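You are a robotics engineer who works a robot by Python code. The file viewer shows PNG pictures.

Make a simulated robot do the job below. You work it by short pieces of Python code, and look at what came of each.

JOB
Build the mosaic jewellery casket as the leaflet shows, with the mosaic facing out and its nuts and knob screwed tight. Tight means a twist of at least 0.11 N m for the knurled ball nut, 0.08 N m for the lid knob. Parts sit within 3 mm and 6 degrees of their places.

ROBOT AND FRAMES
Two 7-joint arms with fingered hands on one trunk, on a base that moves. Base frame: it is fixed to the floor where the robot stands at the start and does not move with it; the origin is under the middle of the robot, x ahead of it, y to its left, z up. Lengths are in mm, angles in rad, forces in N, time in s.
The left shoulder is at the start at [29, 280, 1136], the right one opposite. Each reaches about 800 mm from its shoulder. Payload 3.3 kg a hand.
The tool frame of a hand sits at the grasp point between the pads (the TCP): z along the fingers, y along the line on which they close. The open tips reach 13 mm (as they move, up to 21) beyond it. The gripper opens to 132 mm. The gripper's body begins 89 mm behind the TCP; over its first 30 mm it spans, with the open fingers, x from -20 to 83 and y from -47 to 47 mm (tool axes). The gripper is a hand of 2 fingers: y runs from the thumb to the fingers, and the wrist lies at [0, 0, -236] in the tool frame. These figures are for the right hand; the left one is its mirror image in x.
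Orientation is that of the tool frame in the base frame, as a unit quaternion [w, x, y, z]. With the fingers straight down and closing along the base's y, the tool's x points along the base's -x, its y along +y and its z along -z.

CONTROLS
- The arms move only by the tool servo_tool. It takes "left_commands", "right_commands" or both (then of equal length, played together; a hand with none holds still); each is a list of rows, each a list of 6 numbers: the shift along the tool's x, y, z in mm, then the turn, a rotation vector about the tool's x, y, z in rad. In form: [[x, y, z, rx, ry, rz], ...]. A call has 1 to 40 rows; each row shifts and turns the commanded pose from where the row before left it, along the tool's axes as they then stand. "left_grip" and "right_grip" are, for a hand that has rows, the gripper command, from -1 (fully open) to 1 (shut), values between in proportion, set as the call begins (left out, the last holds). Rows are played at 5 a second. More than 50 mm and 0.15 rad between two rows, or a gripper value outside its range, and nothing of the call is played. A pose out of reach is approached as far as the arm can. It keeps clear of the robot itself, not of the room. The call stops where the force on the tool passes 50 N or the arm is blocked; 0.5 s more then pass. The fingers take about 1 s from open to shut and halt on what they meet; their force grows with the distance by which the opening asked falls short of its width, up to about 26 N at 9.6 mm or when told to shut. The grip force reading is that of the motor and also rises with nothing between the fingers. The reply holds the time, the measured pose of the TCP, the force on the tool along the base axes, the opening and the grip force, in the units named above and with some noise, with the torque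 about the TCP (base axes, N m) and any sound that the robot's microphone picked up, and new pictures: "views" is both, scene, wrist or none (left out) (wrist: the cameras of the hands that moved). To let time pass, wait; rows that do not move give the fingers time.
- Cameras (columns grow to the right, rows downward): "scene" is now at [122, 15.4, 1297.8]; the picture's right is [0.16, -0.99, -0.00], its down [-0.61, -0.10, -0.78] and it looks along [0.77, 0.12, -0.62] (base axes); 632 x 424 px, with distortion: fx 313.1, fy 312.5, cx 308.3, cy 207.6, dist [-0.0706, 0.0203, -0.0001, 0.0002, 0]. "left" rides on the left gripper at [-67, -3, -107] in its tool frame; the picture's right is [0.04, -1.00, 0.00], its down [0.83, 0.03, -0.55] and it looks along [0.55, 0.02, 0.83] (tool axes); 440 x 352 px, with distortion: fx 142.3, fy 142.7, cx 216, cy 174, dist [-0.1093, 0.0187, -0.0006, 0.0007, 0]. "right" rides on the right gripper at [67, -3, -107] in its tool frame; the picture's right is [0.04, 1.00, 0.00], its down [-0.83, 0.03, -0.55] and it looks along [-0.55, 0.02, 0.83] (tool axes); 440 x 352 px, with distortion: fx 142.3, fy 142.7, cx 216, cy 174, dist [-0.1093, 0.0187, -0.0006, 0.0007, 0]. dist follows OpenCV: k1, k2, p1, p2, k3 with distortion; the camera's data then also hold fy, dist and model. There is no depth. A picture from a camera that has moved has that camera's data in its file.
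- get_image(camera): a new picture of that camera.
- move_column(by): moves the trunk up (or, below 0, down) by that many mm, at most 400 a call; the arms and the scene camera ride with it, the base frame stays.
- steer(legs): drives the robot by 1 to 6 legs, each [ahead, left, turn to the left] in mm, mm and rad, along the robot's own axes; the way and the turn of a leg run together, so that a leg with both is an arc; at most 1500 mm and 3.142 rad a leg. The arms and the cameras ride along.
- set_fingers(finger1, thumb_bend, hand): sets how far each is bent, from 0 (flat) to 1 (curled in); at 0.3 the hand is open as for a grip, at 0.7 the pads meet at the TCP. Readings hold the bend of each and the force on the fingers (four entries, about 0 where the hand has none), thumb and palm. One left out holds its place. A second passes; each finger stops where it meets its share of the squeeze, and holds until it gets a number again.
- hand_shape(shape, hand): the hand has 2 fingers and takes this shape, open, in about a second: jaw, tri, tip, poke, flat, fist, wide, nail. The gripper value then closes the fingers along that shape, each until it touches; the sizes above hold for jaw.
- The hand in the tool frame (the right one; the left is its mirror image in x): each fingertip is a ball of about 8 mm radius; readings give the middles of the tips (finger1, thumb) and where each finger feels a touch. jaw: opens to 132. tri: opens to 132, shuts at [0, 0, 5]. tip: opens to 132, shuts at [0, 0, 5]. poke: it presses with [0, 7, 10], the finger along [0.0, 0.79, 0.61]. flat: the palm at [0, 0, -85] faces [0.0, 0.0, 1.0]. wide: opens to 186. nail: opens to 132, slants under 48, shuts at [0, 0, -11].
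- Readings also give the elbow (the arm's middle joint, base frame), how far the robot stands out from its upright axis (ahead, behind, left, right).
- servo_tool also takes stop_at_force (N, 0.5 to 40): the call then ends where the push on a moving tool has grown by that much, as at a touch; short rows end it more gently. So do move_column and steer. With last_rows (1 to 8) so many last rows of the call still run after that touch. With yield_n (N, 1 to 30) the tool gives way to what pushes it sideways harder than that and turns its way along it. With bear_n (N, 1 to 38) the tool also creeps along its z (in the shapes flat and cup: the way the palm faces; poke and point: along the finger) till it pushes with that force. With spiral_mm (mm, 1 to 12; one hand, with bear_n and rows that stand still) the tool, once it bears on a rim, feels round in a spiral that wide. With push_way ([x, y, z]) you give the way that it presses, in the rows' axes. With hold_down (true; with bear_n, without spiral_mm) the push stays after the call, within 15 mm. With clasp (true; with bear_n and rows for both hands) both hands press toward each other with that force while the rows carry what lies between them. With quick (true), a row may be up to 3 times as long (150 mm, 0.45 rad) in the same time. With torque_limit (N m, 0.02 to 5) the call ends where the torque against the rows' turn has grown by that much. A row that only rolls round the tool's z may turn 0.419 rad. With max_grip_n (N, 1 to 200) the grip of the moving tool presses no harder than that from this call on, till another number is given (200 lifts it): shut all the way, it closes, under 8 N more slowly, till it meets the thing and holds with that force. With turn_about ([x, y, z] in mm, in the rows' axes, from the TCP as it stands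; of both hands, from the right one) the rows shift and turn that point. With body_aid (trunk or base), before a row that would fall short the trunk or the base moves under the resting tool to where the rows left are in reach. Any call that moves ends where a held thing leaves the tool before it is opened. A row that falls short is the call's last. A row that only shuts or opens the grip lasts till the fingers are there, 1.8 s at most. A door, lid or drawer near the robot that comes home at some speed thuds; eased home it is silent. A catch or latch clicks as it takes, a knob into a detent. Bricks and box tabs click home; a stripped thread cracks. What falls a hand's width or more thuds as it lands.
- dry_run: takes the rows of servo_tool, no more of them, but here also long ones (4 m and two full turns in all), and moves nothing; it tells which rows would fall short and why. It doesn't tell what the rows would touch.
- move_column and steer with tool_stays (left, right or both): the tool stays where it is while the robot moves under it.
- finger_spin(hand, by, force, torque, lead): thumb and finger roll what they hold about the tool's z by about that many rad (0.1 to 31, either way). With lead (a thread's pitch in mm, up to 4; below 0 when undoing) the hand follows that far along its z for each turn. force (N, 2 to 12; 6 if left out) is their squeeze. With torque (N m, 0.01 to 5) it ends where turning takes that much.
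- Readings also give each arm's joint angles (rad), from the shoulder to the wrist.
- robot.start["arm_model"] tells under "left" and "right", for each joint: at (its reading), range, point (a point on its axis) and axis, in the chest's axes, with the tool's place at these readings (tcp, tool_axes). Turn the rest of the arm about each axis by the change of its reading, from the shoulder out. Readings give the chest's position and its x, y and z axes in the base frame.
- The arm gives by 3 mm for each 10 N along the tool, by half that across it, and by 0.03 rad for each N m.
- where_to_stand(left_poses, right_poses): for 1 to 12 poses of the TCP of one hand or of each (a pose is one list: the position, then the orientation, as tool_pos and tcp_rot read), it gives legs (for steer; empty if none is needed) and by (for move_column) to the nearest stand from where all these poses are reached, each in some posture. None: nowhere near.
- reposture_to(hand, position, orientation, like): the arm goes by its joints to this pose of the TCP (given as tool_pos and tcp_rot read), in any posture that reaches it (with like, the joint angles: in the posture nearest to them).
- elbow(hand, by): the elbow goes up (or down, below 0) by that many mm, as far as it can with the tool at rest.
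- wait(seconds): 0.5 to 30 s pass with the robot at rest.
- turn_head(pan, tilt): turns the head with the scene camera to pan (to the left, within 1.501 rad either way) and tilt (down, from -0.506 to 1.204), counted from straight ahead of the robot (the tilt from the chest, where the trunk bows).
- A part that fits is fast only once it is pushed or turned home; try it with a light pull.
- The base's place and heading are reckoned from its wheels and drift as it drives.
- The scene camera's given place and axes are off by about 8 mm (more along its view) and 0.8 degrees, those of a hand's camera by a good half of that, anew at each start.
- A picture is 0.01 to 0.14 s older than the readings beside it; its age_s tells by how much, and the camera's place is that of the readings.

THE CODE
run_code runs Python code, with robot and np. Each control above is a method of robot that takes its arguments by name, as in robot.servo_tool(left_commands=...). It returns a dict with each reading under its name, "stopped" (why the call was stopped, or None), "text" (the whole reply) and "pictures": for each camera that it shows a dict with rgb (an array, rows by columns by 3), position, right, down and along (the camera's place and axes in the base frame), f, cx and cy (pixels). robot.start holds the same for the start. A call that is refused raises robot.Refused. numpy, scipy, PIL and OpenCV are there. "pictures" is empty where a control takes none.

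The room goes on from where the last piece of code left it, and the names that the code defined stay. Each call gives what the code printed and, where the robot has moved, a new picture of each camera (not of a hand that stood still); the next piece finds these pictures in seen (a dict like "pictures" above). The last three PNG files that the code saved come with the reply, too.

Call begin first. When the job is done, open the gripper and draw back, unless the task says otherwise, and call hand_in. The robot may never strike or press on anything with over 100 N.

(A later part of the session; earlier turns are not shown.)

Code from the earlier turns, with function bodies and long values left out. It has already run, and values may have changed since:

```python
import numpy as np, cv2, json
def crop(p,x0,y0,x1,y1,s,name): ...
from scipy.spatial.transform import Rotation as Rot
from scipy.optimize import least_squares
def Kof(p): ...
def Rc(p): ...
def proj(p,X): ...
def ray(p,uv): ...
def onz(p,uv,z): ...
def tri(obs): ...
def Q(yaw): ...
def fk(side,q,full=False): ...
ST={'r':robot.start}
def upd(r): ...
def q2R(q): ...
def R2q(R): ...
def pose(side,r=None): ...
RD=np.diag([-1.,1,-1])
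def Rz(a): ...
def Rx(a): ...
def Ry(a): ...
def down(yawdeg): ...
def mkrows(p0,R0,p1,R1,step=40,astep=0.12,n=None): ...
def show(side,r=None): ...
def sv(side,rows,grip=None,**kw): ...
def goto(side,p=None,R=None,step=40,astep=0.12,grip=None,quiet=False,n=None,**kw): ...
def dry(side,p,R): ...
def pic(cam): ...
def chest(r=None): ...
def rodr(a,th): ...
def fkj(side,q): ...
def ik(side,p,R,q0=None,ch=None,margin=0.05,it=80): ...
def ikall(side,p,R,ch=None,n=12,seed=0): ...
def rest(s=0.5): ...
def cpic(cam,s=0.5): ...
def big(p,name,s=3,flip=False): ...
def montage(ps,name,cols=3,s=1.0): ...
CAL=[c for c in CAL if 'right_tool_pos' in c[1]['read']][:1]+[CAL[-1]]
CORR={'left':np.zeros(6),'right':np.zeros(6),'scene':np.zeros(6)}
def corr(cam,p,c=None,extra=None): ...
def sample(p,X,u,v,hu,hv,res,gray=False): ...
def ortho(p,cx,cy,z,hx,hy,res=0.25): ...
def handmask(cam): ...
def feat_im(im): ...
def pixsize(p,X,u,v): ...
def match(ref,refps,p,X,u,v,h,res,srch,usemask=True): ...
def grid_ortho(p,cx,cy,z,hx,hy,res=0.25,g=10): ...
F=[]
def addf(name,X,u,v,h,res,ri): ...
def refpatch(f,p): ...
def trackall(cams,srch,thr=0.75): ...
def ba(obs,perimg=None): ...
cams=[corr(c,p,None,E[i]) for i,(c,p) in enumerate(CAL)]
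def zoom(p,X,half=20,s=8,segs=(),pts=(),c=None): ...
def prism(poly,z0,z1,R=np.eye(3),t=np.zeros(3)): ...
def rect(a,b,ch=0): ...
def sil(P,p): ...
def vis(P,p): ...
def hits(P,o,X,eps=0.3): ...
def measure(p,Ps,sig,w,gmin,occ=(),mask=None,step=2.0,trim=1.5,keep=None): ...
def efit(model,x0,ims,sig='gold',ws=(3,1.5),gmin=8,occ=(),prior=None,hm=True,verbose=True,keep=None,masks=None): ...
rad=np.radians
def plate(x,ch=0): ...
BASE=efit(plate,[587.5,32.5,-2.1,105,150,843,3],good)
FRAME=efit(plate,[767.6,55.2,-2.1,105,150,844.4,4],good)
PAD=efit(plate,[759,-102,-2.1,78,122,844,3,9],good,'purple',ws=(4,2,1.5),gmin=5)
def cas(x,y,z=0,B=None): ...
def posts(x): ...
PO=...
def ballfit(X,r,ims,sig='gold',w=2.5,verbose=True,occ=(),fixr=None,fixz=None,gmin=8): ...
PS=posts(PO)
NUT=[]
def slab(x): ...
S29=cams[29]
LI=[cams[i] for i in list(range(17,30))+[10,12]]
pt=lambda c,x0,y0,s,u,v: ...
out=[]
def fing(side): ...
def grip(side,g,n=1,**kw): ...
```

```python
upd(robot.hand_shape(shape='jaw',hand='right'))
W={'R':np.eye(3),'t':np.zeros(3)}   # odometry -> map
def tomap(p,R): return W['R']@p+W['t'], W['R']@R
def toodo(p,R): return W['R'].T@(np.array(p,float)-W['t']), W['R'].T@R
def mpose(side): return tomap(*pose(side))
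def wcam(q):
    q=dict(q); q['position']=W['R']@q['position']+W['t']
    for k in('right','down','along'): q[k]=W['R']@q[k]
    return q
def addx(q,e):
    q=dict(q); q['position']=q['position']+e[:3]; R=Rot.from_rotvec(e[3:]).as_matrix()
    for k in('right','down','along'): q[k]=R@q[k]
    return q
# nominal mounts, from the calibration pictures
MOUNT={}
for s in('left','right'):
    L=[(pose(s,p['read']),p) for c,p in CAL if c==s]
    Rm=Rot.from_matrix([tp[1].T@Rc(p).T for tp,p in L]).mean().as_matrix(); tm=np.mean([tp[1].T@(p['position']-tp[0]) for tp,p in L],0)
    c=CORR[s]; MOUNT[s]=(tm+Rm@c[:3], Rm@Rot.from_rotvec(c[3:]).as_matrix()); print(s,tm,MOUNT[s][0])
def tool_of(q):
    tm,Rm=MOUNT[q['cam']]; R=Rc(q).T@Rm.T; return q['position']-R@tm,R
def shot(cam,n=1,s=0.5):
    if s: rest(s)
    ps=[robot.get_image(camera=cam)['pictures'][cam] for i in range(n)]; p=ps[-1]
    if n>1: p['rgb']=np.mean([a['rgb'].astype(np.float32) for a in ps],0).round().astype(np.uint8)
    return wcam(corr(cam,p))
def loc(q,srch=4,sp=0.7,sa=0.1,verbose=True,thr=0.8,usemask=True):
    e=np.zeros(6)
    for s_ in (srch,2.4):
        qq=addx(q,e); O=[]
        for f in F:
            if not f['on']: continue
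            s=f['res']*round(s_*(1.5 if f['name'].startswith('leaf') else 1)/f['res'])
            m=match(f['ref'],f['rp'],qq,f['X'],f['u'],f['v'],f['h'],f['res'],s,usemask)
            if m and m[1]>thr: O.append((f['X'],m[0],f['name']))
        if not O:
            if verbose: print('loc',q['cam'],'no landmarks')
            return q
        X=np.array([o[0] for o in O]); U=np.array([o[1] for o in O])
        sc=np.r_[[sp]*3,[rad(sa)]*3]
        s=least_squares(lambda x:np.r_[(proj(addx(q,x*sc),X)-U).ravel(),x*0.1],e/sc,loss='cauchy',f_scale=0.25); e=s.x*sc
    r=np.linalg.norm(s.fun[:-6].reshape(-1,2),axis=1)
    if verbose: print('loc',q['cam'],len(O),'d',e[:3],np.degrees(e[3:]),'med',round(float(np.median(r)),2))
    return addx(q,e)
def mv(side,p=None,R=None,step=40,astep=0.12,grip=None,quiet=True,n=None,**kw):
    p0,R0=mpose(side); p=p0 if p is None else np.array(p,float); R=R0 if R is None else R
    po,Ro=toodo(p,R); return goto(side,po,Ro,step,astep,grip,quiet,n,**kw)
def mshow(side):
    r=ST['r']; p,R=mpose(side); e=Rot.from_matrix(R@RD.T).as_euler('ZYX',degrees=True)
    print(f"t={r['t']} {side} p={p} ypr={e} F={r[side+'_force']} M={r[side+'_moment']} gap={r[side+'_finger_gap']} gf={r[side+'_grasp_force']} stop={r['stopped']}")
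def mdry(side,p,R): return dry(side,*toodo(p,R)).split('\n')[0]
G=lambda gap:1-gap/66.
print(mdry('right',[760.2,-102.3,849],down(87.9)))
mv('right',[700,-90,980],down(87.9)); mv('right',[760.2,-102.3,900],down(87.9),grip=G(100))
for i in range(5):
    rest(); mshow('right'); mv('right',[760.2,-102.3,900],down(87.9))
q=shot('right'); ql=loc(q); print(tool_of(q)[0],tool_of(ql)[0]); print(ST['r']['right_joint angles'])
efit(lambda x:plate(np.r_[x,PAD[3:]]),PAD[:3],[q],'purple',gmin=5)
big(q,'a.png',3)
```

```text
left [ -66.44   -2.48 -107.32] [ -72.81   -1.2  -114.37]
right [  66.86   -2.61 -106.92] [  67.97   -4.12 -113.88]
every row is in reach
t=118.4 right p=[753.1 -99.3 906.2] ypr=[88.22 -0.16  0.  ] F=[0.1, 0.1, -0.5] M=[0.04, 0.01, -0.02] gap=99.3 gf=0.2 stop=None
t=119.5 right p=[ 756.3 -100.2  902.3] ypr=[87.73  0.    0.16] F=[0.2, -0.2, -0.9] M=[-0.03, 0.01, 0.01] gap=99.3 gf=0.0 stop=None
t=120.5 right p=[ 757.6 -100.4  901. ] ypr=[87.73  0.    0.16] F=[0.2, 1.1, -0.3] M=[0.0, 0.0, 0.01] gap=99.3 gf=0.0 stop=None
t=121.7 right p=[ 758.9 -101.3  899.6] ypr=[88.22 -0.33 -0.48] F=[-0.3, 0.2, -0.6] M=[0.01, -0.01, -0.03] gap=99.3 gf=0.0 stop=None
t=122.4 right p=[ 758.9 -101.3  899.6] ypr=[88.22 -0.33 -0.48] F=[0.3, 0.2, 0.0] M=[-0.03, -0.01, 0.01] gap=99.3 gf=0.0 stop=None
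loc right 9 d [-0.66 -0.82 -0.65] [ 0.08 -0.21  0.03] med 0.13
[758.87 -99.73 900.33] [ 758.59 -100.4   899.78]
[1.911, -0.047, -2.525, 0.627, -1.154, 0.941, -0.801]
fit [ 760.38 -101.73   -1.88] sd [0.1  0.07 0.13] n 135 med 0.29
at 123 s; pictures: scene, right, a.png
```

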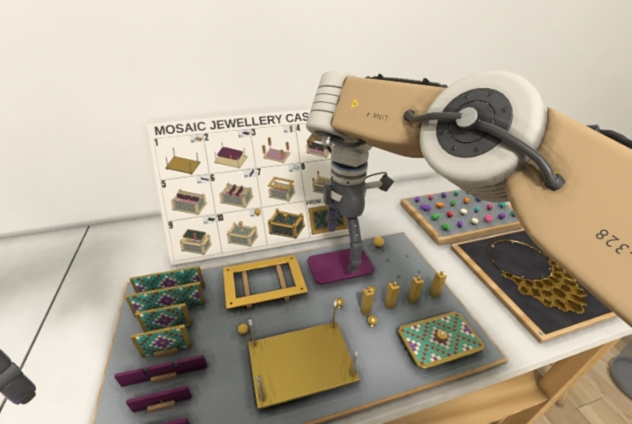

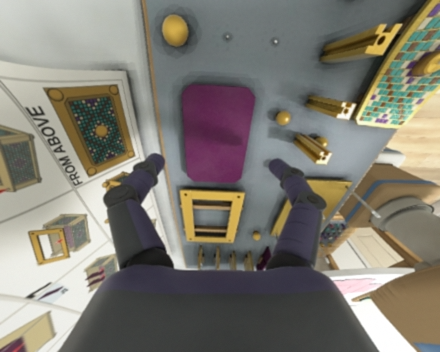

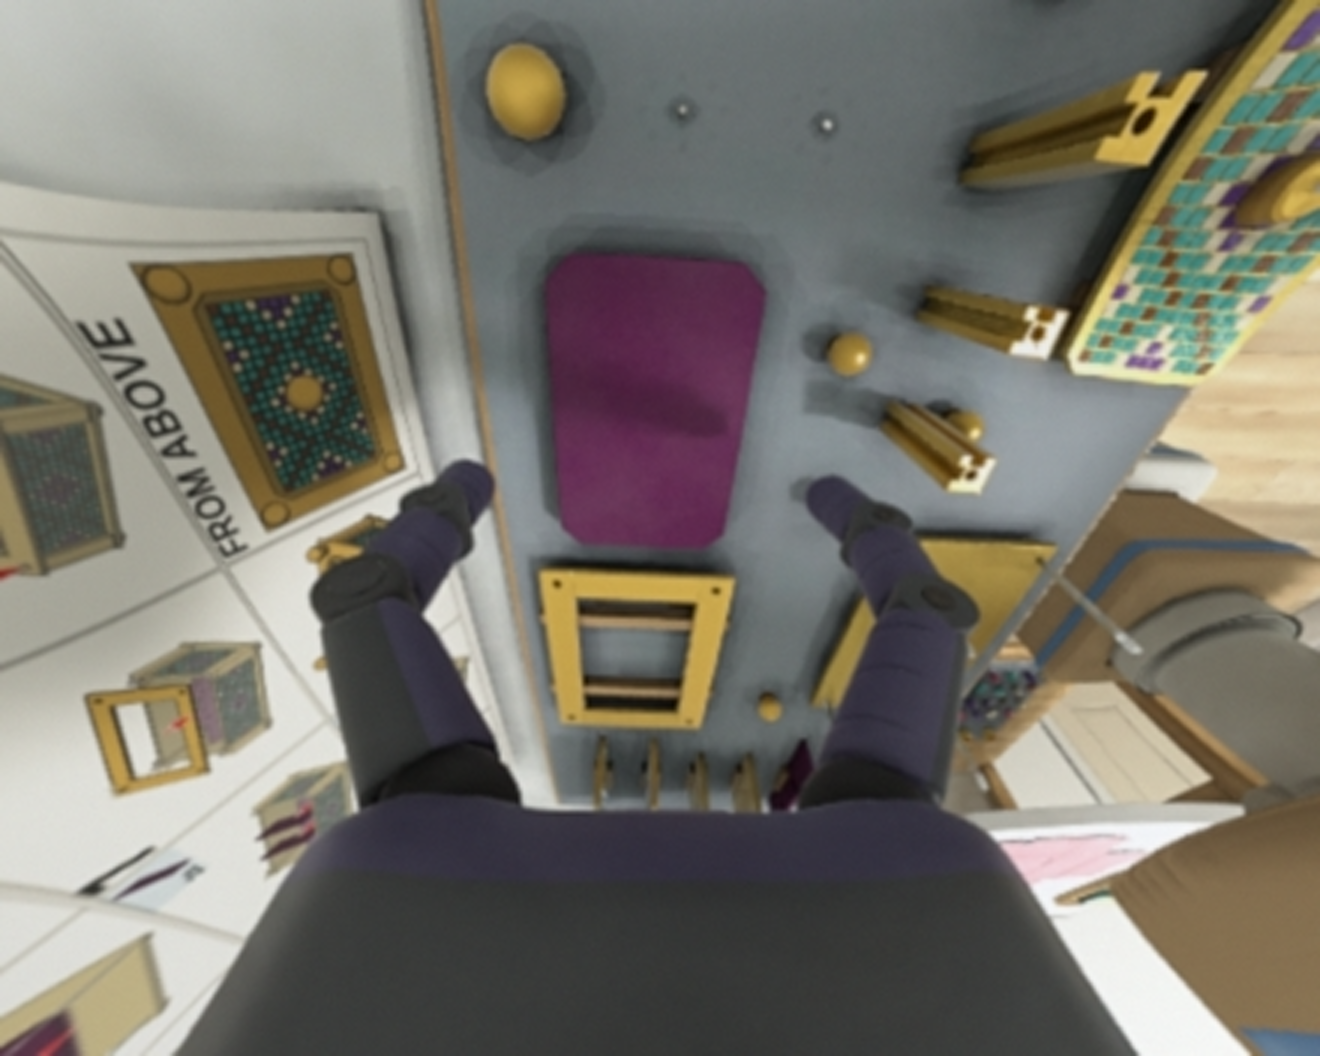

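```python
mv('right',[740,-95,970]); mv('right',[600,0,975],down(87.9)); rest(); mshow('right')
p0,R0=mpose('right')
def rel(side,d,rv=(0,0,0),n=1,pad=0,grip=None,**kw):
    p,R=mpose(side); d=np.array(d,float); rv=np.array(rv,float)
    row=[float(v) for v in np.r_[R.T@d/n,R.T@rv/n]]
    return sv(side,[row]*n+[[0]*6]*pad,grip,**kw)
def pr():
    p,R=mpose('right'); print(p-p0,np.degrees(Rot.from_matrix(R@R0.T).as_rotvec()),ST['r']['chest position'])
for d in [(0.5,0,0)]*6+[(-0.5,0,0)]*6+[(0,0.5,0)]*6+[(0,-0.5,0)]*6+[(0,0,0)]*2:
    rel('right',d); rest(); print(d,end=' '); pr()
```

```text
t=126.6 right p=[600.3  -1.2 974.9] ypr=[87.73 -0.4   0.25] F=[0.5, 0.0, 0.6] M=[-0.03, 0.02, -0.01] gap=99.3 gf=0.1 stop=None
(0.5, 0, 0) [0.5 0.4 1.3] [0. 0. 0.] [225.5, 129.1, 1133.8]
(0.5, 0, 0) [1.5 1.1 0.7] [0. 0. 0.] [225.5, 129.1, 1133.8]
(0.5, 0, 0) [1.5 1.1 0.7] [0. 0. 0.] [225.5, 129.1, 1133.8]
(0.5, 0, 0) [2.5 0.8 0.4] [0. 0. 0.] [225.5, 129.1, 1133.8]
(0.5, 0, 0) [2.5 0.5 0.3] [0. 0. 0.] [225.5, 129.1, 1133.8]
(0.5, 0, 0) [4.  0.6 0.1] [0. 0. 0.] [225.5, 129.1, 1133.8]
(-0.5, 0, 0) [4.1 0.6 0.1] [0. 0. 0.] [225.5, 129.1, 1133.8]
(-0.5, 0, 0) [ 3.1 -0.9 -1.4] [0. 0. 0.] [225.5, 129.1, 1133.8]
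(-0.5, 0, 0) [ 2.9 -0.7  1.3] [0. 0. 0.] [225.5, 129.1, 1133.8]
(-0.5, 0, 0) [2.6 1.2 0.8] [0. 0. 0.] [225.5, 129.1, 1133.8]
(-0.5, 0, 0) [2.6 1.2 0.9] [0. 0. 0.] [225.5, 129.1, 1133.8]
(-0.5, 0, 0) [0.9 0.2 0.2] [0. 0. 0.] [225.5, 129.1, 1133.8]
(0, 0.5, 0) [0.9 0.2 0.2] [0. 0. 0.] [225.5, 129.1, 1133.8]
(0, 0.5, 0) [0.9 0.2 0.2] [0. 0. 0.] [225.5, 129.1, 1133.8]
(0, 0.5, 0) [ 0.5  1.5 -1. ] [0. 0. 0.] [225.4, 129.1, 1133.8]
(0, 0.5, 0) [1.4 2.6 1.6] [0. 0. 0.] [225.4, 129.2, 1133.8]
(0, 0.5, 0) [1.5 2.3 1.3] [0. 0. 0.] [225.5, 129.1, 1133.8]
(0, 0.5, 0) [1.8 3.  1.1] [0. 0. 0.] [225.5, 129.1, 1133.8]
(0, -0.5, 0) [1.8 3.  1.2] [0. 0. 0.] [225.5, 129.1, 1133.8]
(0, -0.5, 0) [0.6 2.1 0.7] [0. 0. 0.] [225.5, 129.1, 1133.8]
(0, -0.5, 0) [0.7 1.9 0.5] [0. 0. 0.] [225.5, 129.1, 1133.8]
(0, -0.5, 0) [0.7 1.9 0.5] [0. 0. 0.] [225.5, 129.1, 1133.8]
(0, -0.5, 0) [-0.1  0.1 -0.3] [0. 0. 0.] [225.5, 129.1, 1133.8]
(0, -0.5, 0) [-0.1 -0.2 -0.5] [0. 0. 0.] [225.5, 129.1, 1133.8]
(0, 0, 0) [-0.1 -0.2 -0.5] [0. 0. 0.] [225.5, 129.1, 1133.8]
(0, 0, 0) [-0.1 -0.2 -0.5] [0. 0. 0.] [225.5, 129.1, 1133.8]
at 150 s; pictures: scene, right
```

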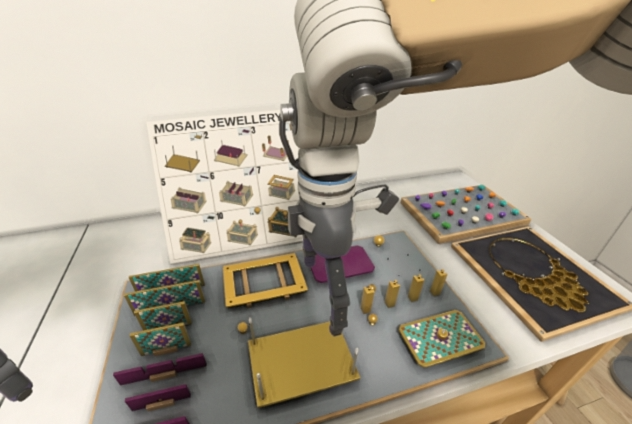

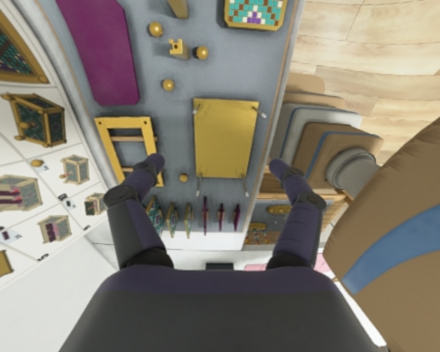

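```python
def vt(side,**k):
    q=shot(side); ql=loc(q,verbose=False,sp=1.5,sa=0.1,**k); return tool_of(q),tool_of(ql),ql
(a0,_),(b0,Rb0),_q=vt('right'); p0,R0=mpose('right'); cum=np.zeros(3)
for d in [(0.5,0,0)]*4+[(-0.5,0,0)]*4+[(0,0.5,0)]*4+[(0,-0.5,0)]*4+[(0,0,-10),(0,0,10),(3,0,0),(-3,0,0)]:
    rel('right',d); cum+=d; (a,Ra),(b,Rb),_q=vt('right'); p,R=mpose('right')
    print(cum,'read',p-p0,'camrep',a-a0,'vis',b-b0,np.degrees(Rot.from_matrix(Rb@Rb0.T).as_rotvec()),np.degrees(Rot.from_matrix(Ra@Rb0.T).as_rotvec()))
```

```text
[0.5 0.  0. ] read [2.3 1.2 0. ] camrep [ 2.58 -0.3   0.1 ] vis [1.29 0.15 0.29] [-0.    0.07  0.03] [0.04 0.05 0.09]
[1. 0. 0.] read [2.4 1.2 0. ] camrep [ 2.6  -0.29  0.1 ] vis [1.33 0.09 0.25] [0.02 0.06 0.03] [0.05 0.05 0.08]
[1.5 0.  0. ] read [2.4 1.2 0. ] camrep [ 2.59 -0.3   0.1 ] vis [1.25 0.16 0.33] [0.01 0.06 0.02] [0.04 0.05 0.09]
[2. 0. 0.] read [3.6 1.  1. ] camrep [ 4.49 -0.18  0.55] vis [2.74 0.33 0.38] [ 0.   -0.03  0.05] [ 0.   -0.05  0.07]
[1.5 0.  0. ] read [3.1 0.8 0.7] camrep [ 3.98 -0.38  0.15] vis [2.12 0.1  0.26] [-0.02 -0.01  0.03] [-0.   -0.04  0.07]
[1. 0. 0.] read [ 2.3 -0.2 -0.3] camrep [ 2.74  0.61 -0.33] vis [1.27 0.05 0.13] [0.05 0.01 0.04] [0.1  0.01 0.11]
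[0.5 0.  0. ] read [1.2 0.2 0.1] camrep [ 1.84 -0.1   0.2 ] vis [ 0.26 -0.76 -0.04] [0.01 0.02 0.04] [0.04 0.01 0.11]
[0. 0. 0.] read [1.1 0.2 0. ] camrep [ 1.82 -0.11  0.19] vis [ 0.18 -0.73 -0.07] [0.01 0.02 0.04] [0.04 0.01 0.12]
[0.  0.5 0. ] read [-0.4  1.4  0.2] camrep [ 1.56 -0.88  0.85] vis [-0.52  0.13  0.79] [-0.    0.    0.06] [ 0.   -0.02  0.14]
[0. 1. 0.] read [1.5 1.5 1.4] camrep [1.39 0.77 0.74] vis [-0.05  1.13  0.4 ] [0.02 0.02 0.03] [ 0.08 -0.01  0.09]
[0.  1.5 0. ] read [1.5 1.4 1.5] camrep [1.41 0.69 0.76] vis [-0.01  1.06  0.46] [0.03 0.01 0.02] [ 0.09 -0.01  0.08]
[0. 2. 0.] read [1.7 1.9 2. ] camrep [2.29 0.67 1.24] vis [0.13 1.09 1.14] [0.04 0.08 0.05] [0.08 0.05 0.17]
[0.  1.5 0. ] read [1.8 1.3 1.6] camrep [ 1.55  1.04 -0.64] vis [0.2  1.05 0.85] [0.01 0.04 0.02] [0.01 0.08 0.08]
[0. 1. 0.] read [1.8 1.1 1.4] camrep [ 1.64  0.84 -0.84] vis [0.31 0.7  0.66] [0.   0.05 0.03] [0.01 0.09 0.07]
[0.  0.5 0. ] read [0.9 0.6 1.3] camrep [ 1.98 -0.46 -0.01] vis [ 0.4  -0.14  0.62] [0.05 0.09 0.05] [0.12 0.1  0.02]
[0. 0. 0.] read [1.  0.4 1.1] camrep [ 1.98 -0.66 -0.11] vis [ 0.43 -0.1   0.56] [0.03 0.1  0.  ] [0.12 0.1  0.01]
[  0.   0. -10.] read [ 0.   0.9 -9.1] camrep [ 0.71 -0.51 -9.81] vis [-0.33 -0.21 -9.61] [0.04 0.04 0.04] [0.04 0.04 0.08]
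[0. 0. 0.] read [ 1.6 -0.6  0.6] camrep [ 1.76  0.27 -0.02] vis [ 0.05  0.75 -0.13] [0.   0.   0.05] [ 0.03 -0.01  0.11]
[3. 0. 0.] read [ 3.  -0.2  1.6] camrep [ 4.75  0.13 -1.14] vis [3.31 0.66 0.49] [ 0.01 -0.01  0.04] [0.01 0.02 0.09]
[0. 0. 0.] read [2.1 1.1 1.3] camrep [1.19 0.43 1.22] vis [ 0.55 -0.15  0.94] [-0.    0.06  0.04] [0.06 0.04 0.18]
at 170 s; pictures: scene
```

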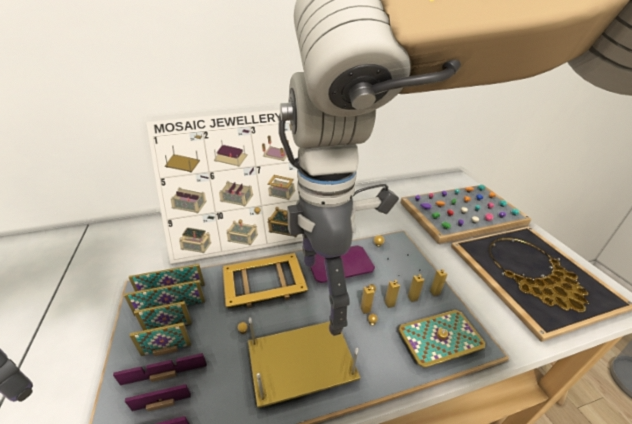

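```python
CMD={}
def sync(side,vis=True,**k):
    q=shot(side); 
    if vis: q=loc(q,verbose=False,**k)
    CMD[side]=tool_of(q); return q
def go(side,p=None,R=None,step=40,astep=0.12,grip=None,n=None,pad=0,**kw):
    p0,R0=CMD[side]; p=p0 if p is None else np.array(p,float); R=R0 if R is None else R
    rows=mkrows(p0,R0,p,R,step,astep,n)+[[0.]*6]*pad
    for i in range(0,len(rows),40):
        r=sv(side,rows[i:i+40],grip,**kw)
        if r['stopped']: break
    CMD[side]=(p.copy(),R.copy())
    if r['stopped'] or any(k in kw for k in('bear_n','yield_n','spiral_mm')):
        CMD[side]=mpose(side); print('STOP:',r['stopped']); mshow(side)
    elif np.linalg.norm(mpose(side)[0]-p)>4: print('short by',mpose(side)[0]-p)
    return r
def gor(side,d=(0,0,0),rv=(0,0,0),**kw):
    p,R=CMD[side]; return go(side,p+np.array(d,float),Rot.from_rotvec(np.array(rv,float)).as_matrix()@R,**kw)
def ypr(R): return Rot.from_matrix(R@RD.T).as_euler('ZYX',degrees=True)
def fine(side,p,R,tol=0.45,atol=0.25,it=5,verbose=True,**k):
    p=np.array(p,float); go(side,p,R)
    for i in range(it):
        q=loc(shot(side),verbose=False,**k); a,Ra=tool_of(q); e=p-a; er=Rot.from_matrix(R@Ra.T).as_rotvec()
        if (abs(e).max()<tol and np.degrees(abs(er).max())<atol) or i==it-1: break
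        g=1 if i==0 else 0.7
        gor(side,e*g,er*g); CMD[side]=(p.copy(),R.copy())
    if verbose: print('fine',side,'err',-e,-np.degrees(er),'it',i)
    return q
sync('right'); print(CMD['right'][0],ypr(CMD['right'][1])); sync('left'); print(CMD['left'][0],ypr(CMD['left'][1]))
RP=down(87.91)
go('right',[740,-95,950],RP,grip=G(92))
q=fine('right',[760.2,-102.3,875],RP)
efit(lambda x:plate(np.r_[x,PAD[3:]]),PAD[:3],[q],'purple',gmin=5)
go('right',[760.2,-102.3,856],step=10,stop_at_force=5); mshow('right')
q=loc(shot('right')); print(tool_of(q)[0],ypr(tool_of(q)[1]),ST['r']['right_joint angles']); fing('right')
big(q,'a.png',3)
```

```text
[600.5   -0.17 975.89] [87.65 -0.28  0.33]
[ 561.02  330.68 1059.77] [135.13  -0.15  -0.01]
fine right err [ 0.02 -0.1  -0.3 ] [-0.23 -0.17 -0.22] it 2
fit [ 760.38 -102.16   -1.97] sd [0.05 0.05 0.09] n 151 med 0.15
t=178.0 right p=[ 760.7 -102.9  857.3] ypr=[87.57 -0.08  0.08] F=[-0.2, -0.7, 0.5] M=[0.0, 0.02, 0.0] gap=88.8 gf=0.1 stop=None
loc right 4 d [ 0.02  0.3  -0.24] [ 0.05 -0.04  0.01] med 0.12
[ 760.68 -101.52  856.44] [87.66 -0.09 -0.07] [1.812, -0.054, -2.52, 0.571, -1.114, 0.895, -0.782]
jaw 88.8 [[0.4, 53.7, 5.1], [0.5, -54.4, 5.3]] [0.42, 0.44] 0.1 [0.1, 0.0, 0.0, 0.0, 0.0, 0.1]
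at 179 s; pictures: scene, right, a.png
```

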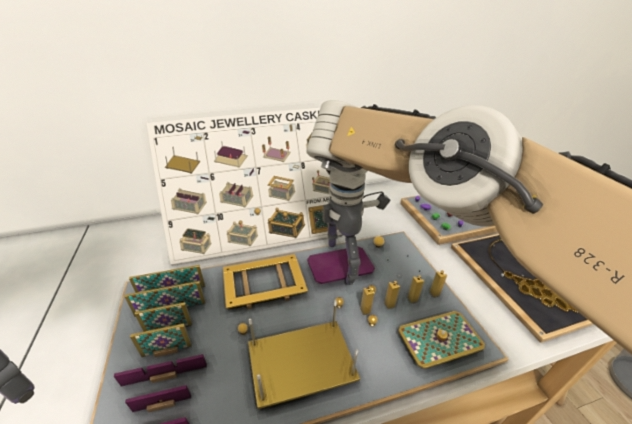

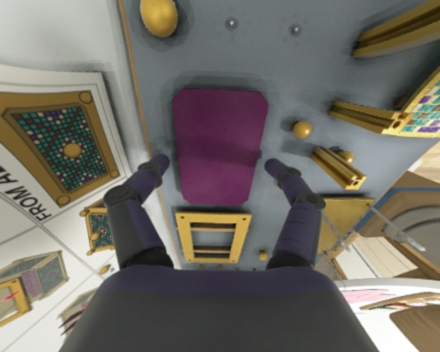

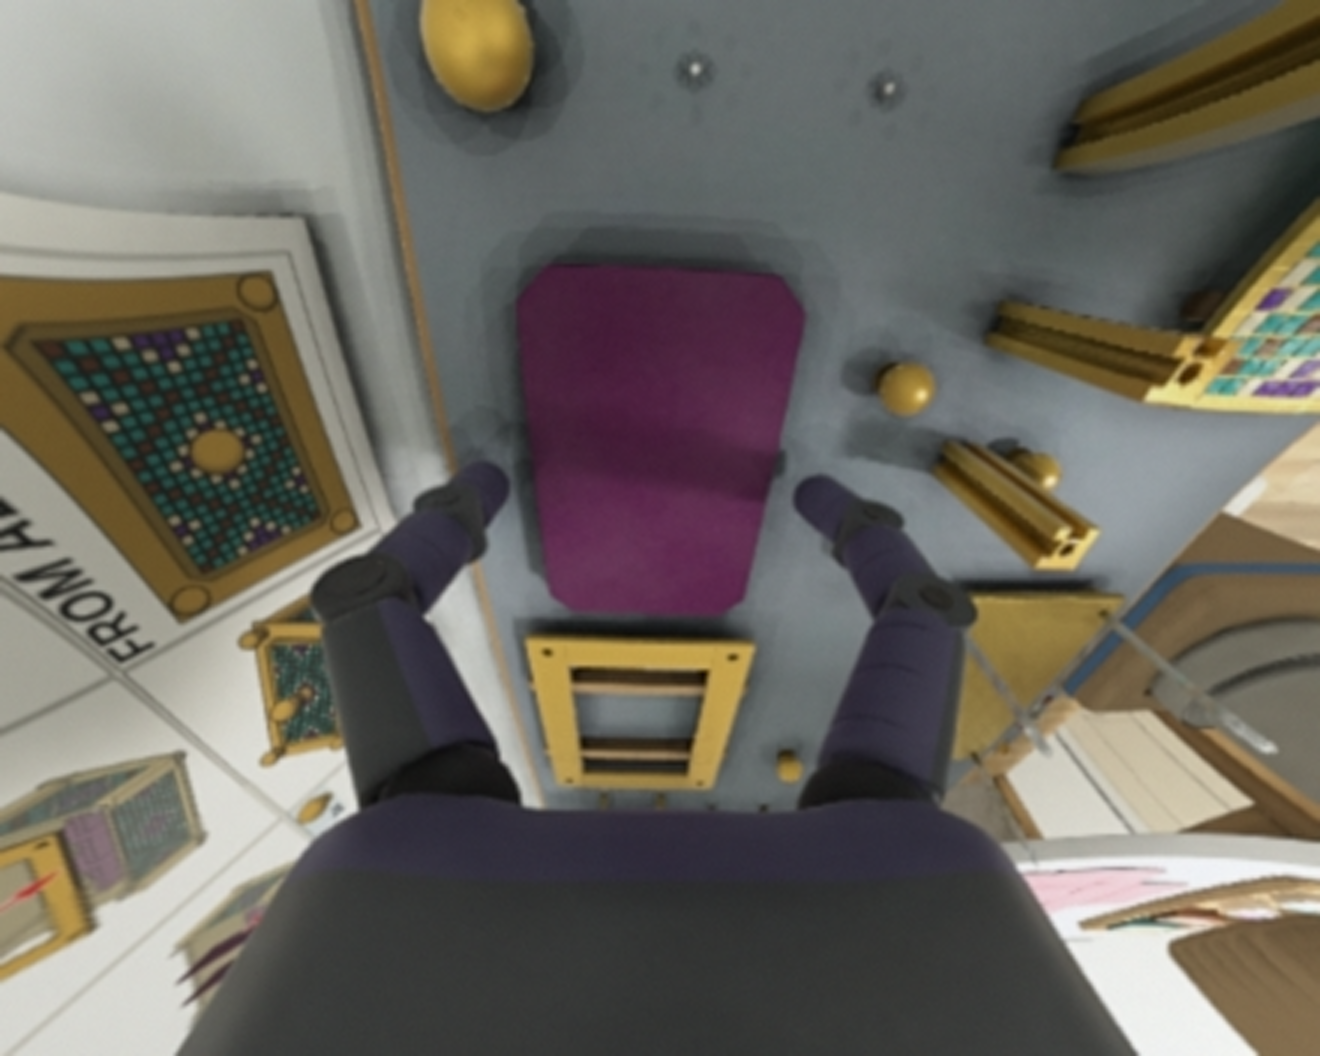

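```python
for z in (848,846,845,844,843,842,841):
    go('right',[760.2,-102.3,z]); r=rest(); q=loc(shot('right',s=0),verbose=False)
    print(z,'vis',tool_of(q)[0],'read',mpose('right')[0],r['right_force'],r['right_finger forces'],r['right_fingertips'])
    if r['right_force'][2]>2: break
go('right',[760.2,-102.3,850]); rest(); mshow('right')
```

```text
848 vis [ 759.42 -102.8   848.98] read [ 759.3 -103.4  849.9] [0.0, -0.1, 0.7] [0.0, 0.0, 0.1, 0.1, 0.0, 0.1] [[0.4, 53.7, 5.1], [0.5, -54.4, 5.3]]
846 vis [ 759.3  -102.54  847.01] read [ 760.8 -103.7  847.8] [0.2, 0.5, 0.0] [0.0, 0.1, 0.0, 0.1, 0.0, 0.0] [[0.4, 53.7, 5.1], [0.5, -54.4, 5.3]]
845 vis [ 759.31 -102.53  847.01] read [ 760.8 -103.7  847.8] [-0.6, 0.3, -0.3] [0.0, 0.0, 0.0, 0.0, 0.0, 0.1] [[0.4, 53.7, 5.1], [0.5, -54.4, 5.3]]
844 vis [ 759.45 -102.53  844.6 ] read [ 760.4 -104.   844.8] [1.0, 0.2, -0.9] [0.0, 0.0, 0.0, 0.0, 0.0, 0.1] [[0.4, 53.7, 5.1], [0.5, -54.4, 5.3]]
843 vis [ 760.3  -102.17  844.42] read [ 760.  -103.   844.6] [-0.1, -1.4, -0.4] [0.1, 0.0, 0.0, 0.0, 0.0, 0.0] [[0.4, 53.7, 5.1], [0.5, -54.4, 5.3]]
842 vis [ 759.81 -102.9   843.22] read [ 761.  -104.5  842.8] [0.1, -0.3, 0.4] [0.9, 0.0, 0.1, 0.1, 0.1, 0.1] [[0.4, 53.7, 5.1], [0.5, -54.4, 5.3]]
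841 vis [ 759.72 -102.89  843.21] read [ 761.  -104.5  842.8] [0.3, 0.0, 2.0] [0.9, 0.1, 0.0, 0.0, 0.0, 0.0] [[0.4, 53.7, 5.1], [0.5, -54.4, 5.3]]
t=186.9 right p=[ 759.8 -104.2  850.8] ypr=[87.57  0.33  0.16] F=[0.3, -0.3, 0.2] M=[0.01, 0.02, 0.02] gap=88.9 gf=0.1 stop=None
at 187 s; pictures: scene, right
```

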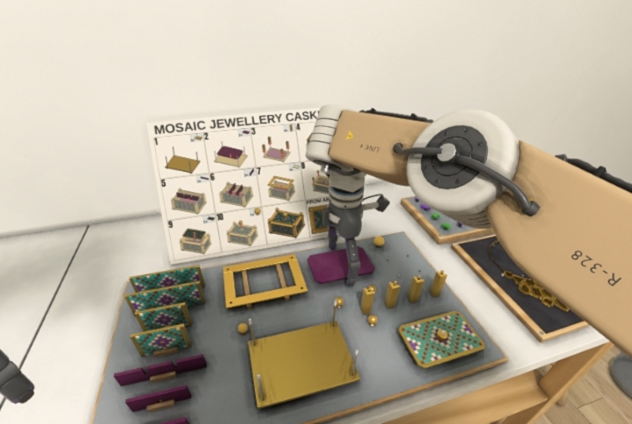

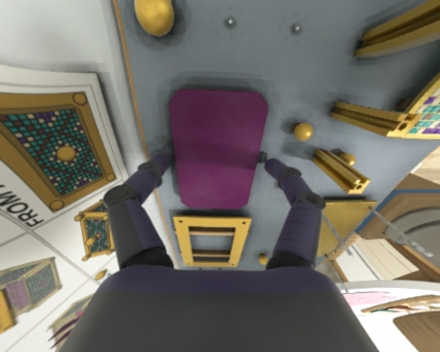

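```python
q=fine('right',[760.3,-102.2,850],RP,tol=0.55,atol=0.3)
r=grip('right',1,max_grip_n=10); rest(); mshow('right'); fing('right')
go('right',[760.3,-102.2,875],step=6); rest(); mshow('right'); fing('right')
def held_fit(side,q,model,x0,sig,**k):
    """pose of a held part in the tool frame: x=(tx,ty,tz,rx,ry,rz deg) about the nominal"""
    pass
q=loc(shot('right',2)); qs=loc(shot('scene',2))
def padm(x): return [prism(rect(39.06,62.2,8.9),-1.5,1.5,Rot.from_euler('xyz',x[3:6],degrees=True).as_matrix(),x[:3])]
tp,R=tool_of(q); x=efit(padm,[tp[0],tp[1],tp[2]-5.7,0,0,-2.09],[q,qs],'purple',gmin=5,hm=False,keep=lambda X:abs(X[:,1]-tp[1])>14); print(tp,ypr(R),x[:3]-tp)
montage([zoom(q,x[:3],(80,80),4,vis(padm(x)[0],q)),zoom(qs,x[:3],(53,53),6,vis(padm(x)[0],qs))],'a.png',2)
```

```text
fine right err [ 0.45 -0.28  0.35] [0.08 0.09 0.29] it 2
t=191.8 right p=[ 761.1 -102.8  850.3] ypr=[88.06 -0.08 -0.08] F=[0.6, 1.1, 2.0] M=[0.01, -0.04, 0.0] gap=73.2 gf=9.5 stop=None
jaw 73.2 [[0.2, 43.3, 5.2], [0.5, -46.8, 4.6]] [0.49, 0.47] 9.5 [9.4, 0.0, 0.1, 0.1, 9.8, 0.1]
t=193.9 right p=[ 761.3 -102.3  876.1] ypr=[88.06 -0.08  0.08] F=[0.3, -0.3, -0.5] M=[-0.01, -0.01, 0.01] gap=72.6 gf=10.2 stop=None
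jaw 72.6 [[0.2, 43.3, 5.2], [0.2, -46.2, 4.7]] [0.49, 0.48] 10.2 [8.2, 0.1, 0.1, 0.1, 7.8, 0.0]
loc right 3 d [-0.19  0.52 -1.75] [ 0.07 -0.09  0.19] med 0.03
loc scene 19 d [0.2  0.38 0.32] [-0.02  0.02  0.  ] med 0.06
fit [ 761.23 -100.71  868.01   -0.29   -0.32   -1.83] sd [0.06 0.04 0.09 0.1  0.25 0.06] n 195 med 0.08
[ 760.43 -100.95  875.37] [88.28 -0.12  0.04] [ 0.8   0.24 -7.36]
at 195 s; pictures: scene, right, a.png
```

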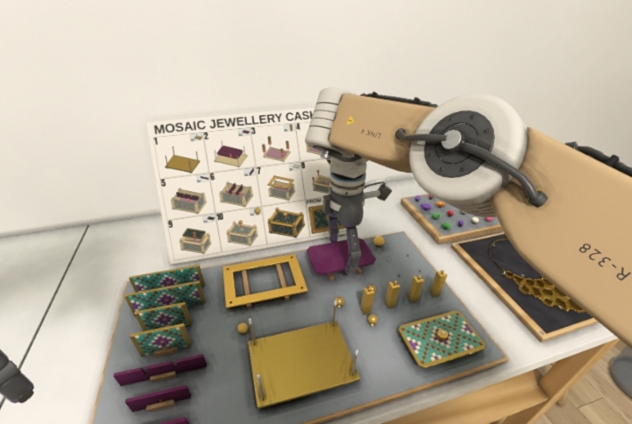

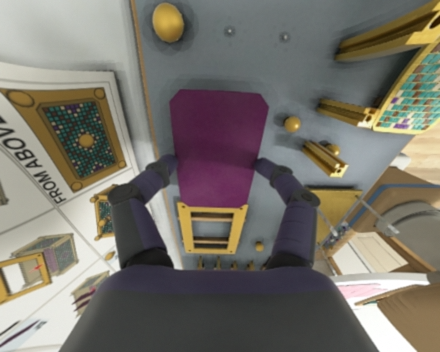

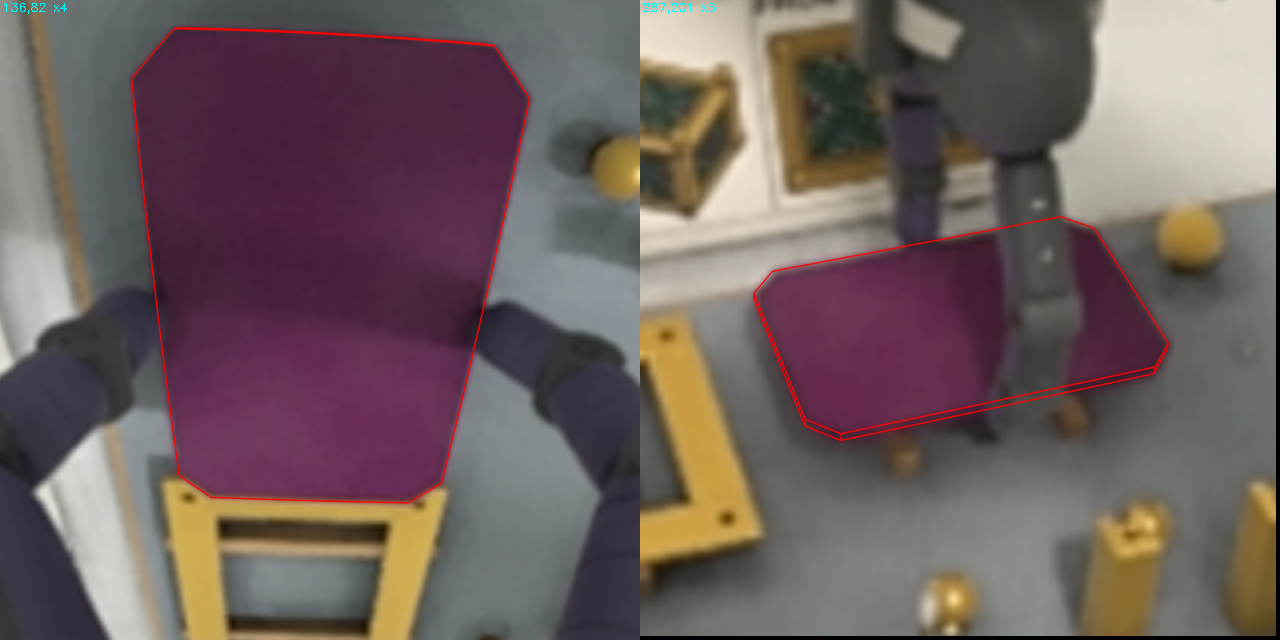

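```python
go('right',[760.3,-102.2,945],step=20)
go('right',[586.2,32.0,945],step=25)
go('right',[586.2,32.0,875],step=12)
def padrel(n=2):
    q=loc(shot('right',n),verbose=False); qs=loc(shot('scene',n,0),verbose=False); tp,R=tool_of(q)
    x=efit(padm,[tp[0]+.8,tp[1],tp[2]-7.3,0,0,-2.09],[q,qs],'purple',gmin=5,hm=False,keep=lambda X:abs(X[:,1]-tp[1])>14,verbose=False)
    b=efit(lambda x:plate(np.r_[x,BASE[3:]]),BASE[:3],[q,qs],occ=padm(x),hm=False,verbose=False)
    print('tcp',tp,ypr(R),'pad',x,'base',b,'pad-base',x[:2]-b[:2],x[5]-b[2])
    montage([zoom(q,x[:3],(80,80),4,vis(padm(x)[0],q)+vis(plate(np.r_[b,BASE[3:]])[0],q)),zoom(qs,x[:3],(80,80),4,vis(padm(x)[0],qs)+vis(plate(np.r_[b,BASE[3:]])[0],qs))],'a.png',2)
    return x,b
x,b=padrel(); mshow('right')
```

```text
short by [  1.   -0.1 -69. ]
STOP: stopped in row 5 (right hand): the held thing left the tool; the commanded pose is now the measured one
t=196.5 right p=[691.  -49.6 876.7] ypr=[88.06 -0.01 -0.32] F=[0.0, 0.3, -0.2] M=[-0.02, 0.02, -0.03] gap=41.2 gf=0.0 stop=stopped in row 5 (right hand): the held thing left the tool; the commanded pose is now the measured one
tcp [586.12  31.38 872.74] [88.07  0.11 -0.37] pad [586.92  31.38 865.44   0.     0.    -2.09] base [581.63  37.36  -3.82] pad-base [ 5.29 -5.98] 1.7328118063062679
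t=200.8 right p=[585.7  31.7 872.5] ypr=[88.06  0.08 -0.24] F=[0.2, -0.5, -0.8] M=[-0.01, -0.02, -0.01] gap=0.0 gf=10.1 stop=None
at 201 s; pictures: scene, right, a.png
```

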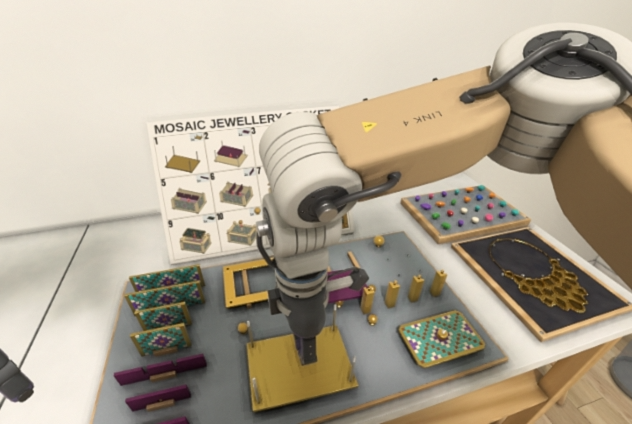

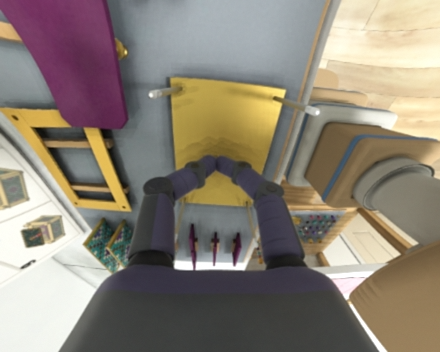

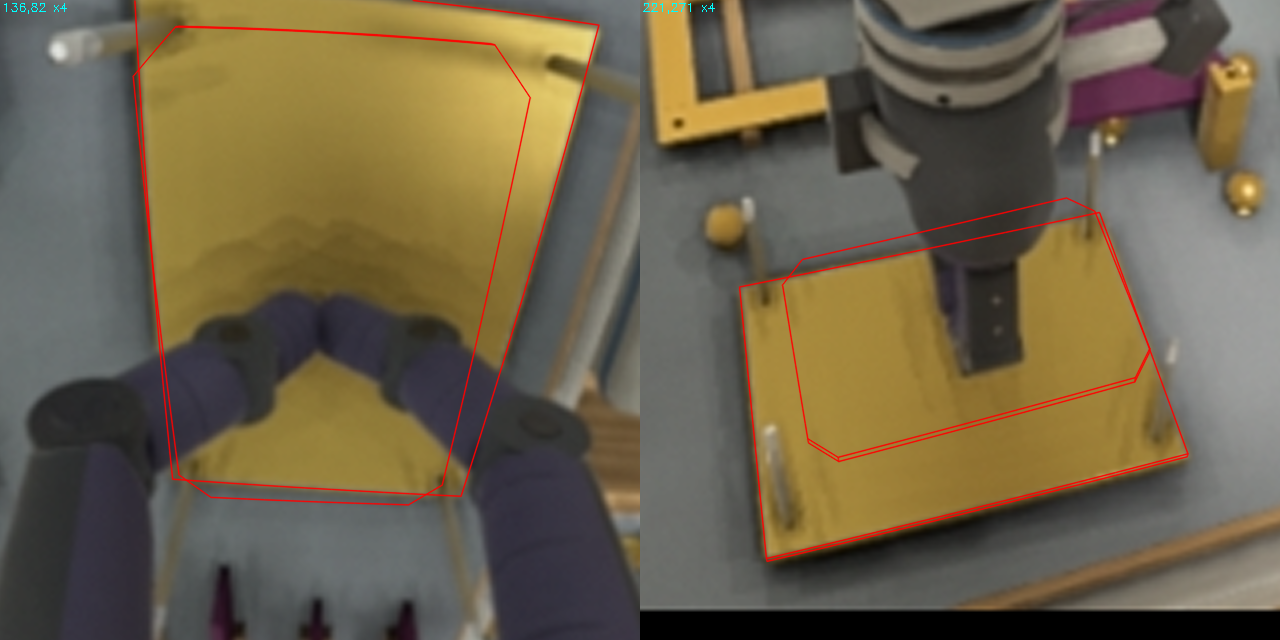

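```python
TXT=[]
class Abort(Exception): pass
def sv(side,rows,grip=None,**kw):
    a={side+'_commands':rows}
    if grip is not None: a[side+'_grip']=float(grip)
    t0=ST['r']['t']; r=robot.servo_tool(**a,**kw); TXT.append((side,rows,grip,kw,r['text']))
    upd(r); r['dt']=r['t']-t0
    extra=[l for l in r['text'].split('\n') if not l.startswith(('t:','left_','right_','trunk','robot x','stands','chest','head'))]
    if extra: print('   msg:',' | '.join(extra))
    return r
def go(side,p=None,R=None,step=40,astep=0.12,grip=None,n=None,pad=0,ok=False,tol=4.5,**kw):
    p0,R0=CMD[side]; p=p0 if p is None else np.array(p,float); R=R0 if R is None else R
    m0=mpose(side)[0]
    if np.linalg.norm(m0-p0)>tol+1.5 and not ok: raise Abort(f'start off {m0-p0}')
    rows=mkrows(p0,R0,p,R,step,astep,n)+[[0.]*6]*pad
    for i in range(0,len(rows),40):
        r=sv(side,rows[i:i+40],grip,**kw)
        if r['stopped']: break
    CMD[side]=(p.copy(),R.copy())
    if r['stopped'] or any(k in kw for k in('bear_n','yield_n','spiral_mm')):
        CMD[side]=mpose(side); mshow(side)
        if r['stopped'] and not ok: raise Abort(r['stopped'])
    else:
        m,Rm=mpose(side); ea=np.degrees(np.linalg.norm(Rot.from_matrix(Rm@R.T).as_rotvec()))
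        if np.linalg.norm(m-p)>tol or ea>2.5:
            print('short by',m-p,ea,'dt',r['dt'])
            if not ok: print(r['text']); raise Abort('short')
    return r
CMD['right']=mpose('right')
go('right',[585.7,31.7,980],step=20)
go('right',[620,-120,1010],down(45),grip=-1)
q=loc(shot('right',2)); qs=loc(shot('scene',3,0))
montage([zoom(q,[700,-70,850],(100,80),4),zoom(qs,[700,-70,850],(100,80),4)],'a.png',2)
```

```text
msg: right joints allow a turn about the tool's z of: [2.967, -3.316]
   msg: right joints allow a turn about the tool's z of: [2.618, -3.491]
loc right 11 d [ 0.39  0.02 -0.12] [-0.01  0.06  0.03] med 0.13
loc scene 21 d [0.26 0.22 0.25] [-0.01  0.01  0.  ] med 0.05
at 205 s; pictures: scene, right, a.png
```

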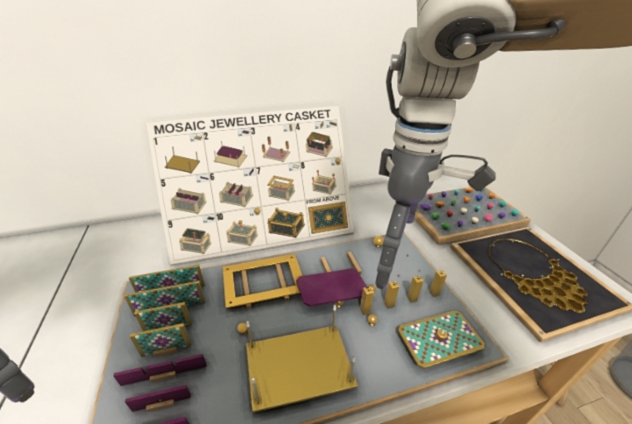

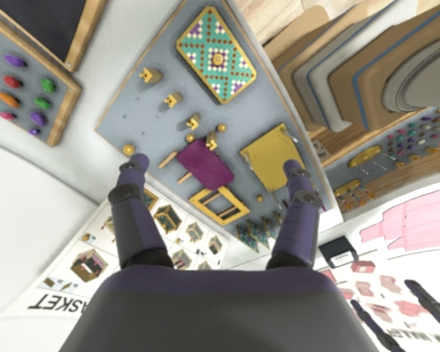

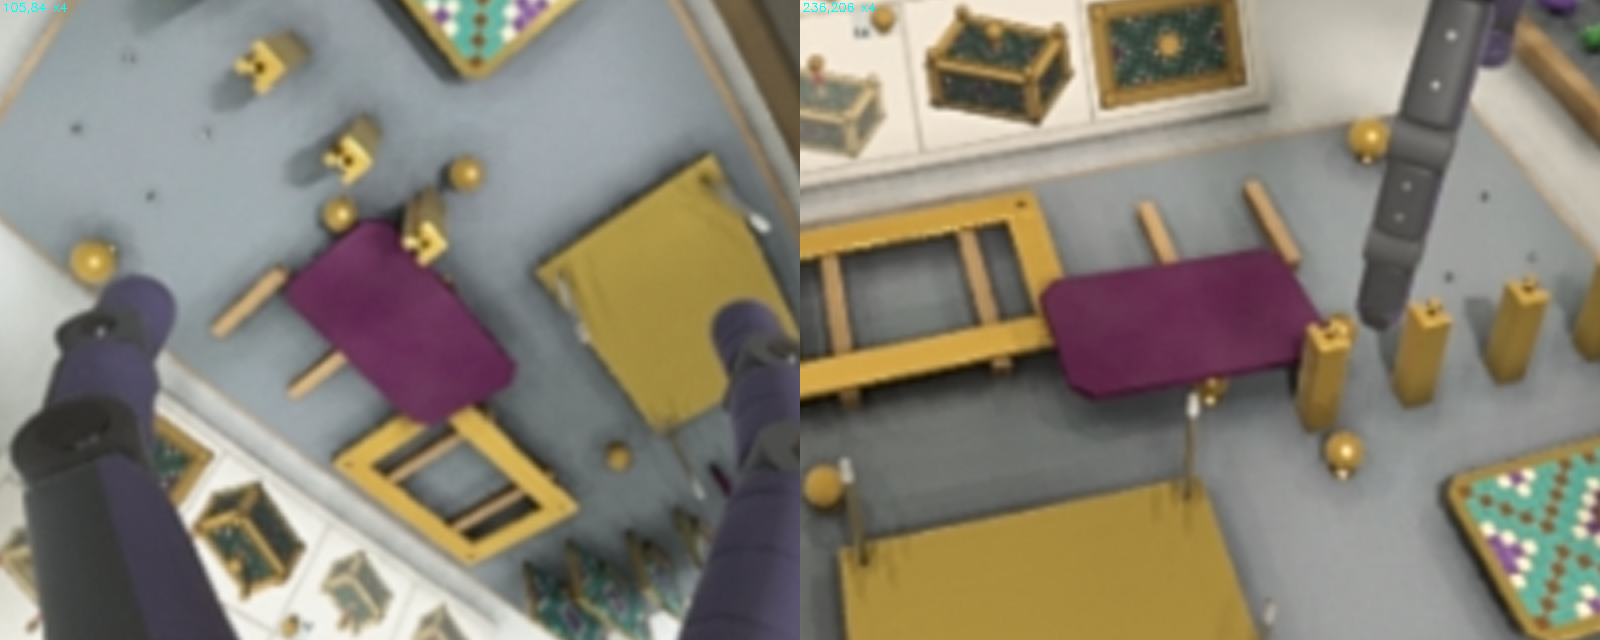

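```python
def sv(side,rows,grip=None,**kw):
    a={side+'_commands':rows}
    if grip is not None: a[side+'_grip']=float(grip)
    t0=ST['r']['t']; r=robot.servo_tool(**a,**kw); TXT.append((side,rows,grip,kw,r['text']))
    upd(r); r['dt']=r['t']-t0
    extra=[l for l in r['text'].split('\n') if not l.startswith(('t:','left_','right_','trunk','robot x','stands','chest','head')) and 'joints allow' not in l]
    if extra: print('   msg:',' | '.join(extra))
    return r
V=[q,qs]
for f in F:
    if f['name']=='fh3': f['on']=False
go('right',[700,-50,950],down(0)); V.append(loc(shot('right',2)))
go('right',[700,-50,950],down(90)); V.append(loc(shot('right',2)))
c=onz(qs,[(238+(1045-800)/4,208+290/4),(238+(1275-800)/4,208+250/4),(238+(1085-800)/4,208+395/4)],848); print(c)
x=efit(padm,[700,-60,847,0,0,-2],V,'purple',ws=(8,5,3,1.5),gmin=5,occ=PS)
PADX=x
BASE[:3]=efit(lambda x:plate(np.r_[x,BASE[3:]]),[581.6,37.4,-3.8],V)
print(efit(lambda x:plate(np.r_[x,FRAME[3:]]),FRAME[:3],V,occ=padm(x)))
print(efit(lambda x:posts(np.r_[x[:2],PO[2:5],x[2],PO[6]])[:1],[PO[0],PO[1],PO[5]],V))
montage([zoom(v,x[:3],(80,70),4,vis(padm(x)[0],v),pts=[NUT[0][:3],NUT[1][:3]]) for v in V],'a.png',2)
```

```text
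loc right 4 d [-0.77  0.51 -0.63] [ 0.01  0.03 -0.  ] med 0.14
loc right 6 d [ 0.97 -0.54 -1.83] [ 0.21 -0.04  0.05] med 0.07
[[ 736.54   -9.24  848.  ]
 [ 727.59 -124.91  848.  ]
 [ 672.6    -8.84  848.  ]]
fit [704.68 -63.61 850.04   2.92   6.63  -2.67] sd [0.06 0.08 0.14 0.21 0.17 0.12] n 355 med 0.15
fit [581.07  37.64  -4.2 ] sd [0.04 0.05 0.05] n 452 med 0.15
fit [767.13  55.55  -2.13] sd [0.07 0.08 0.09] n 328 med 0.1
[767.13  55.55  -2.13]
fit [ 647.47 -105.2    -0.03] sd [0.14 0.13 1.75] n 68 med 0.21
[ 647.47 -105.2    -0.03]
at 211 s; pictures: scene, right, a.png
```

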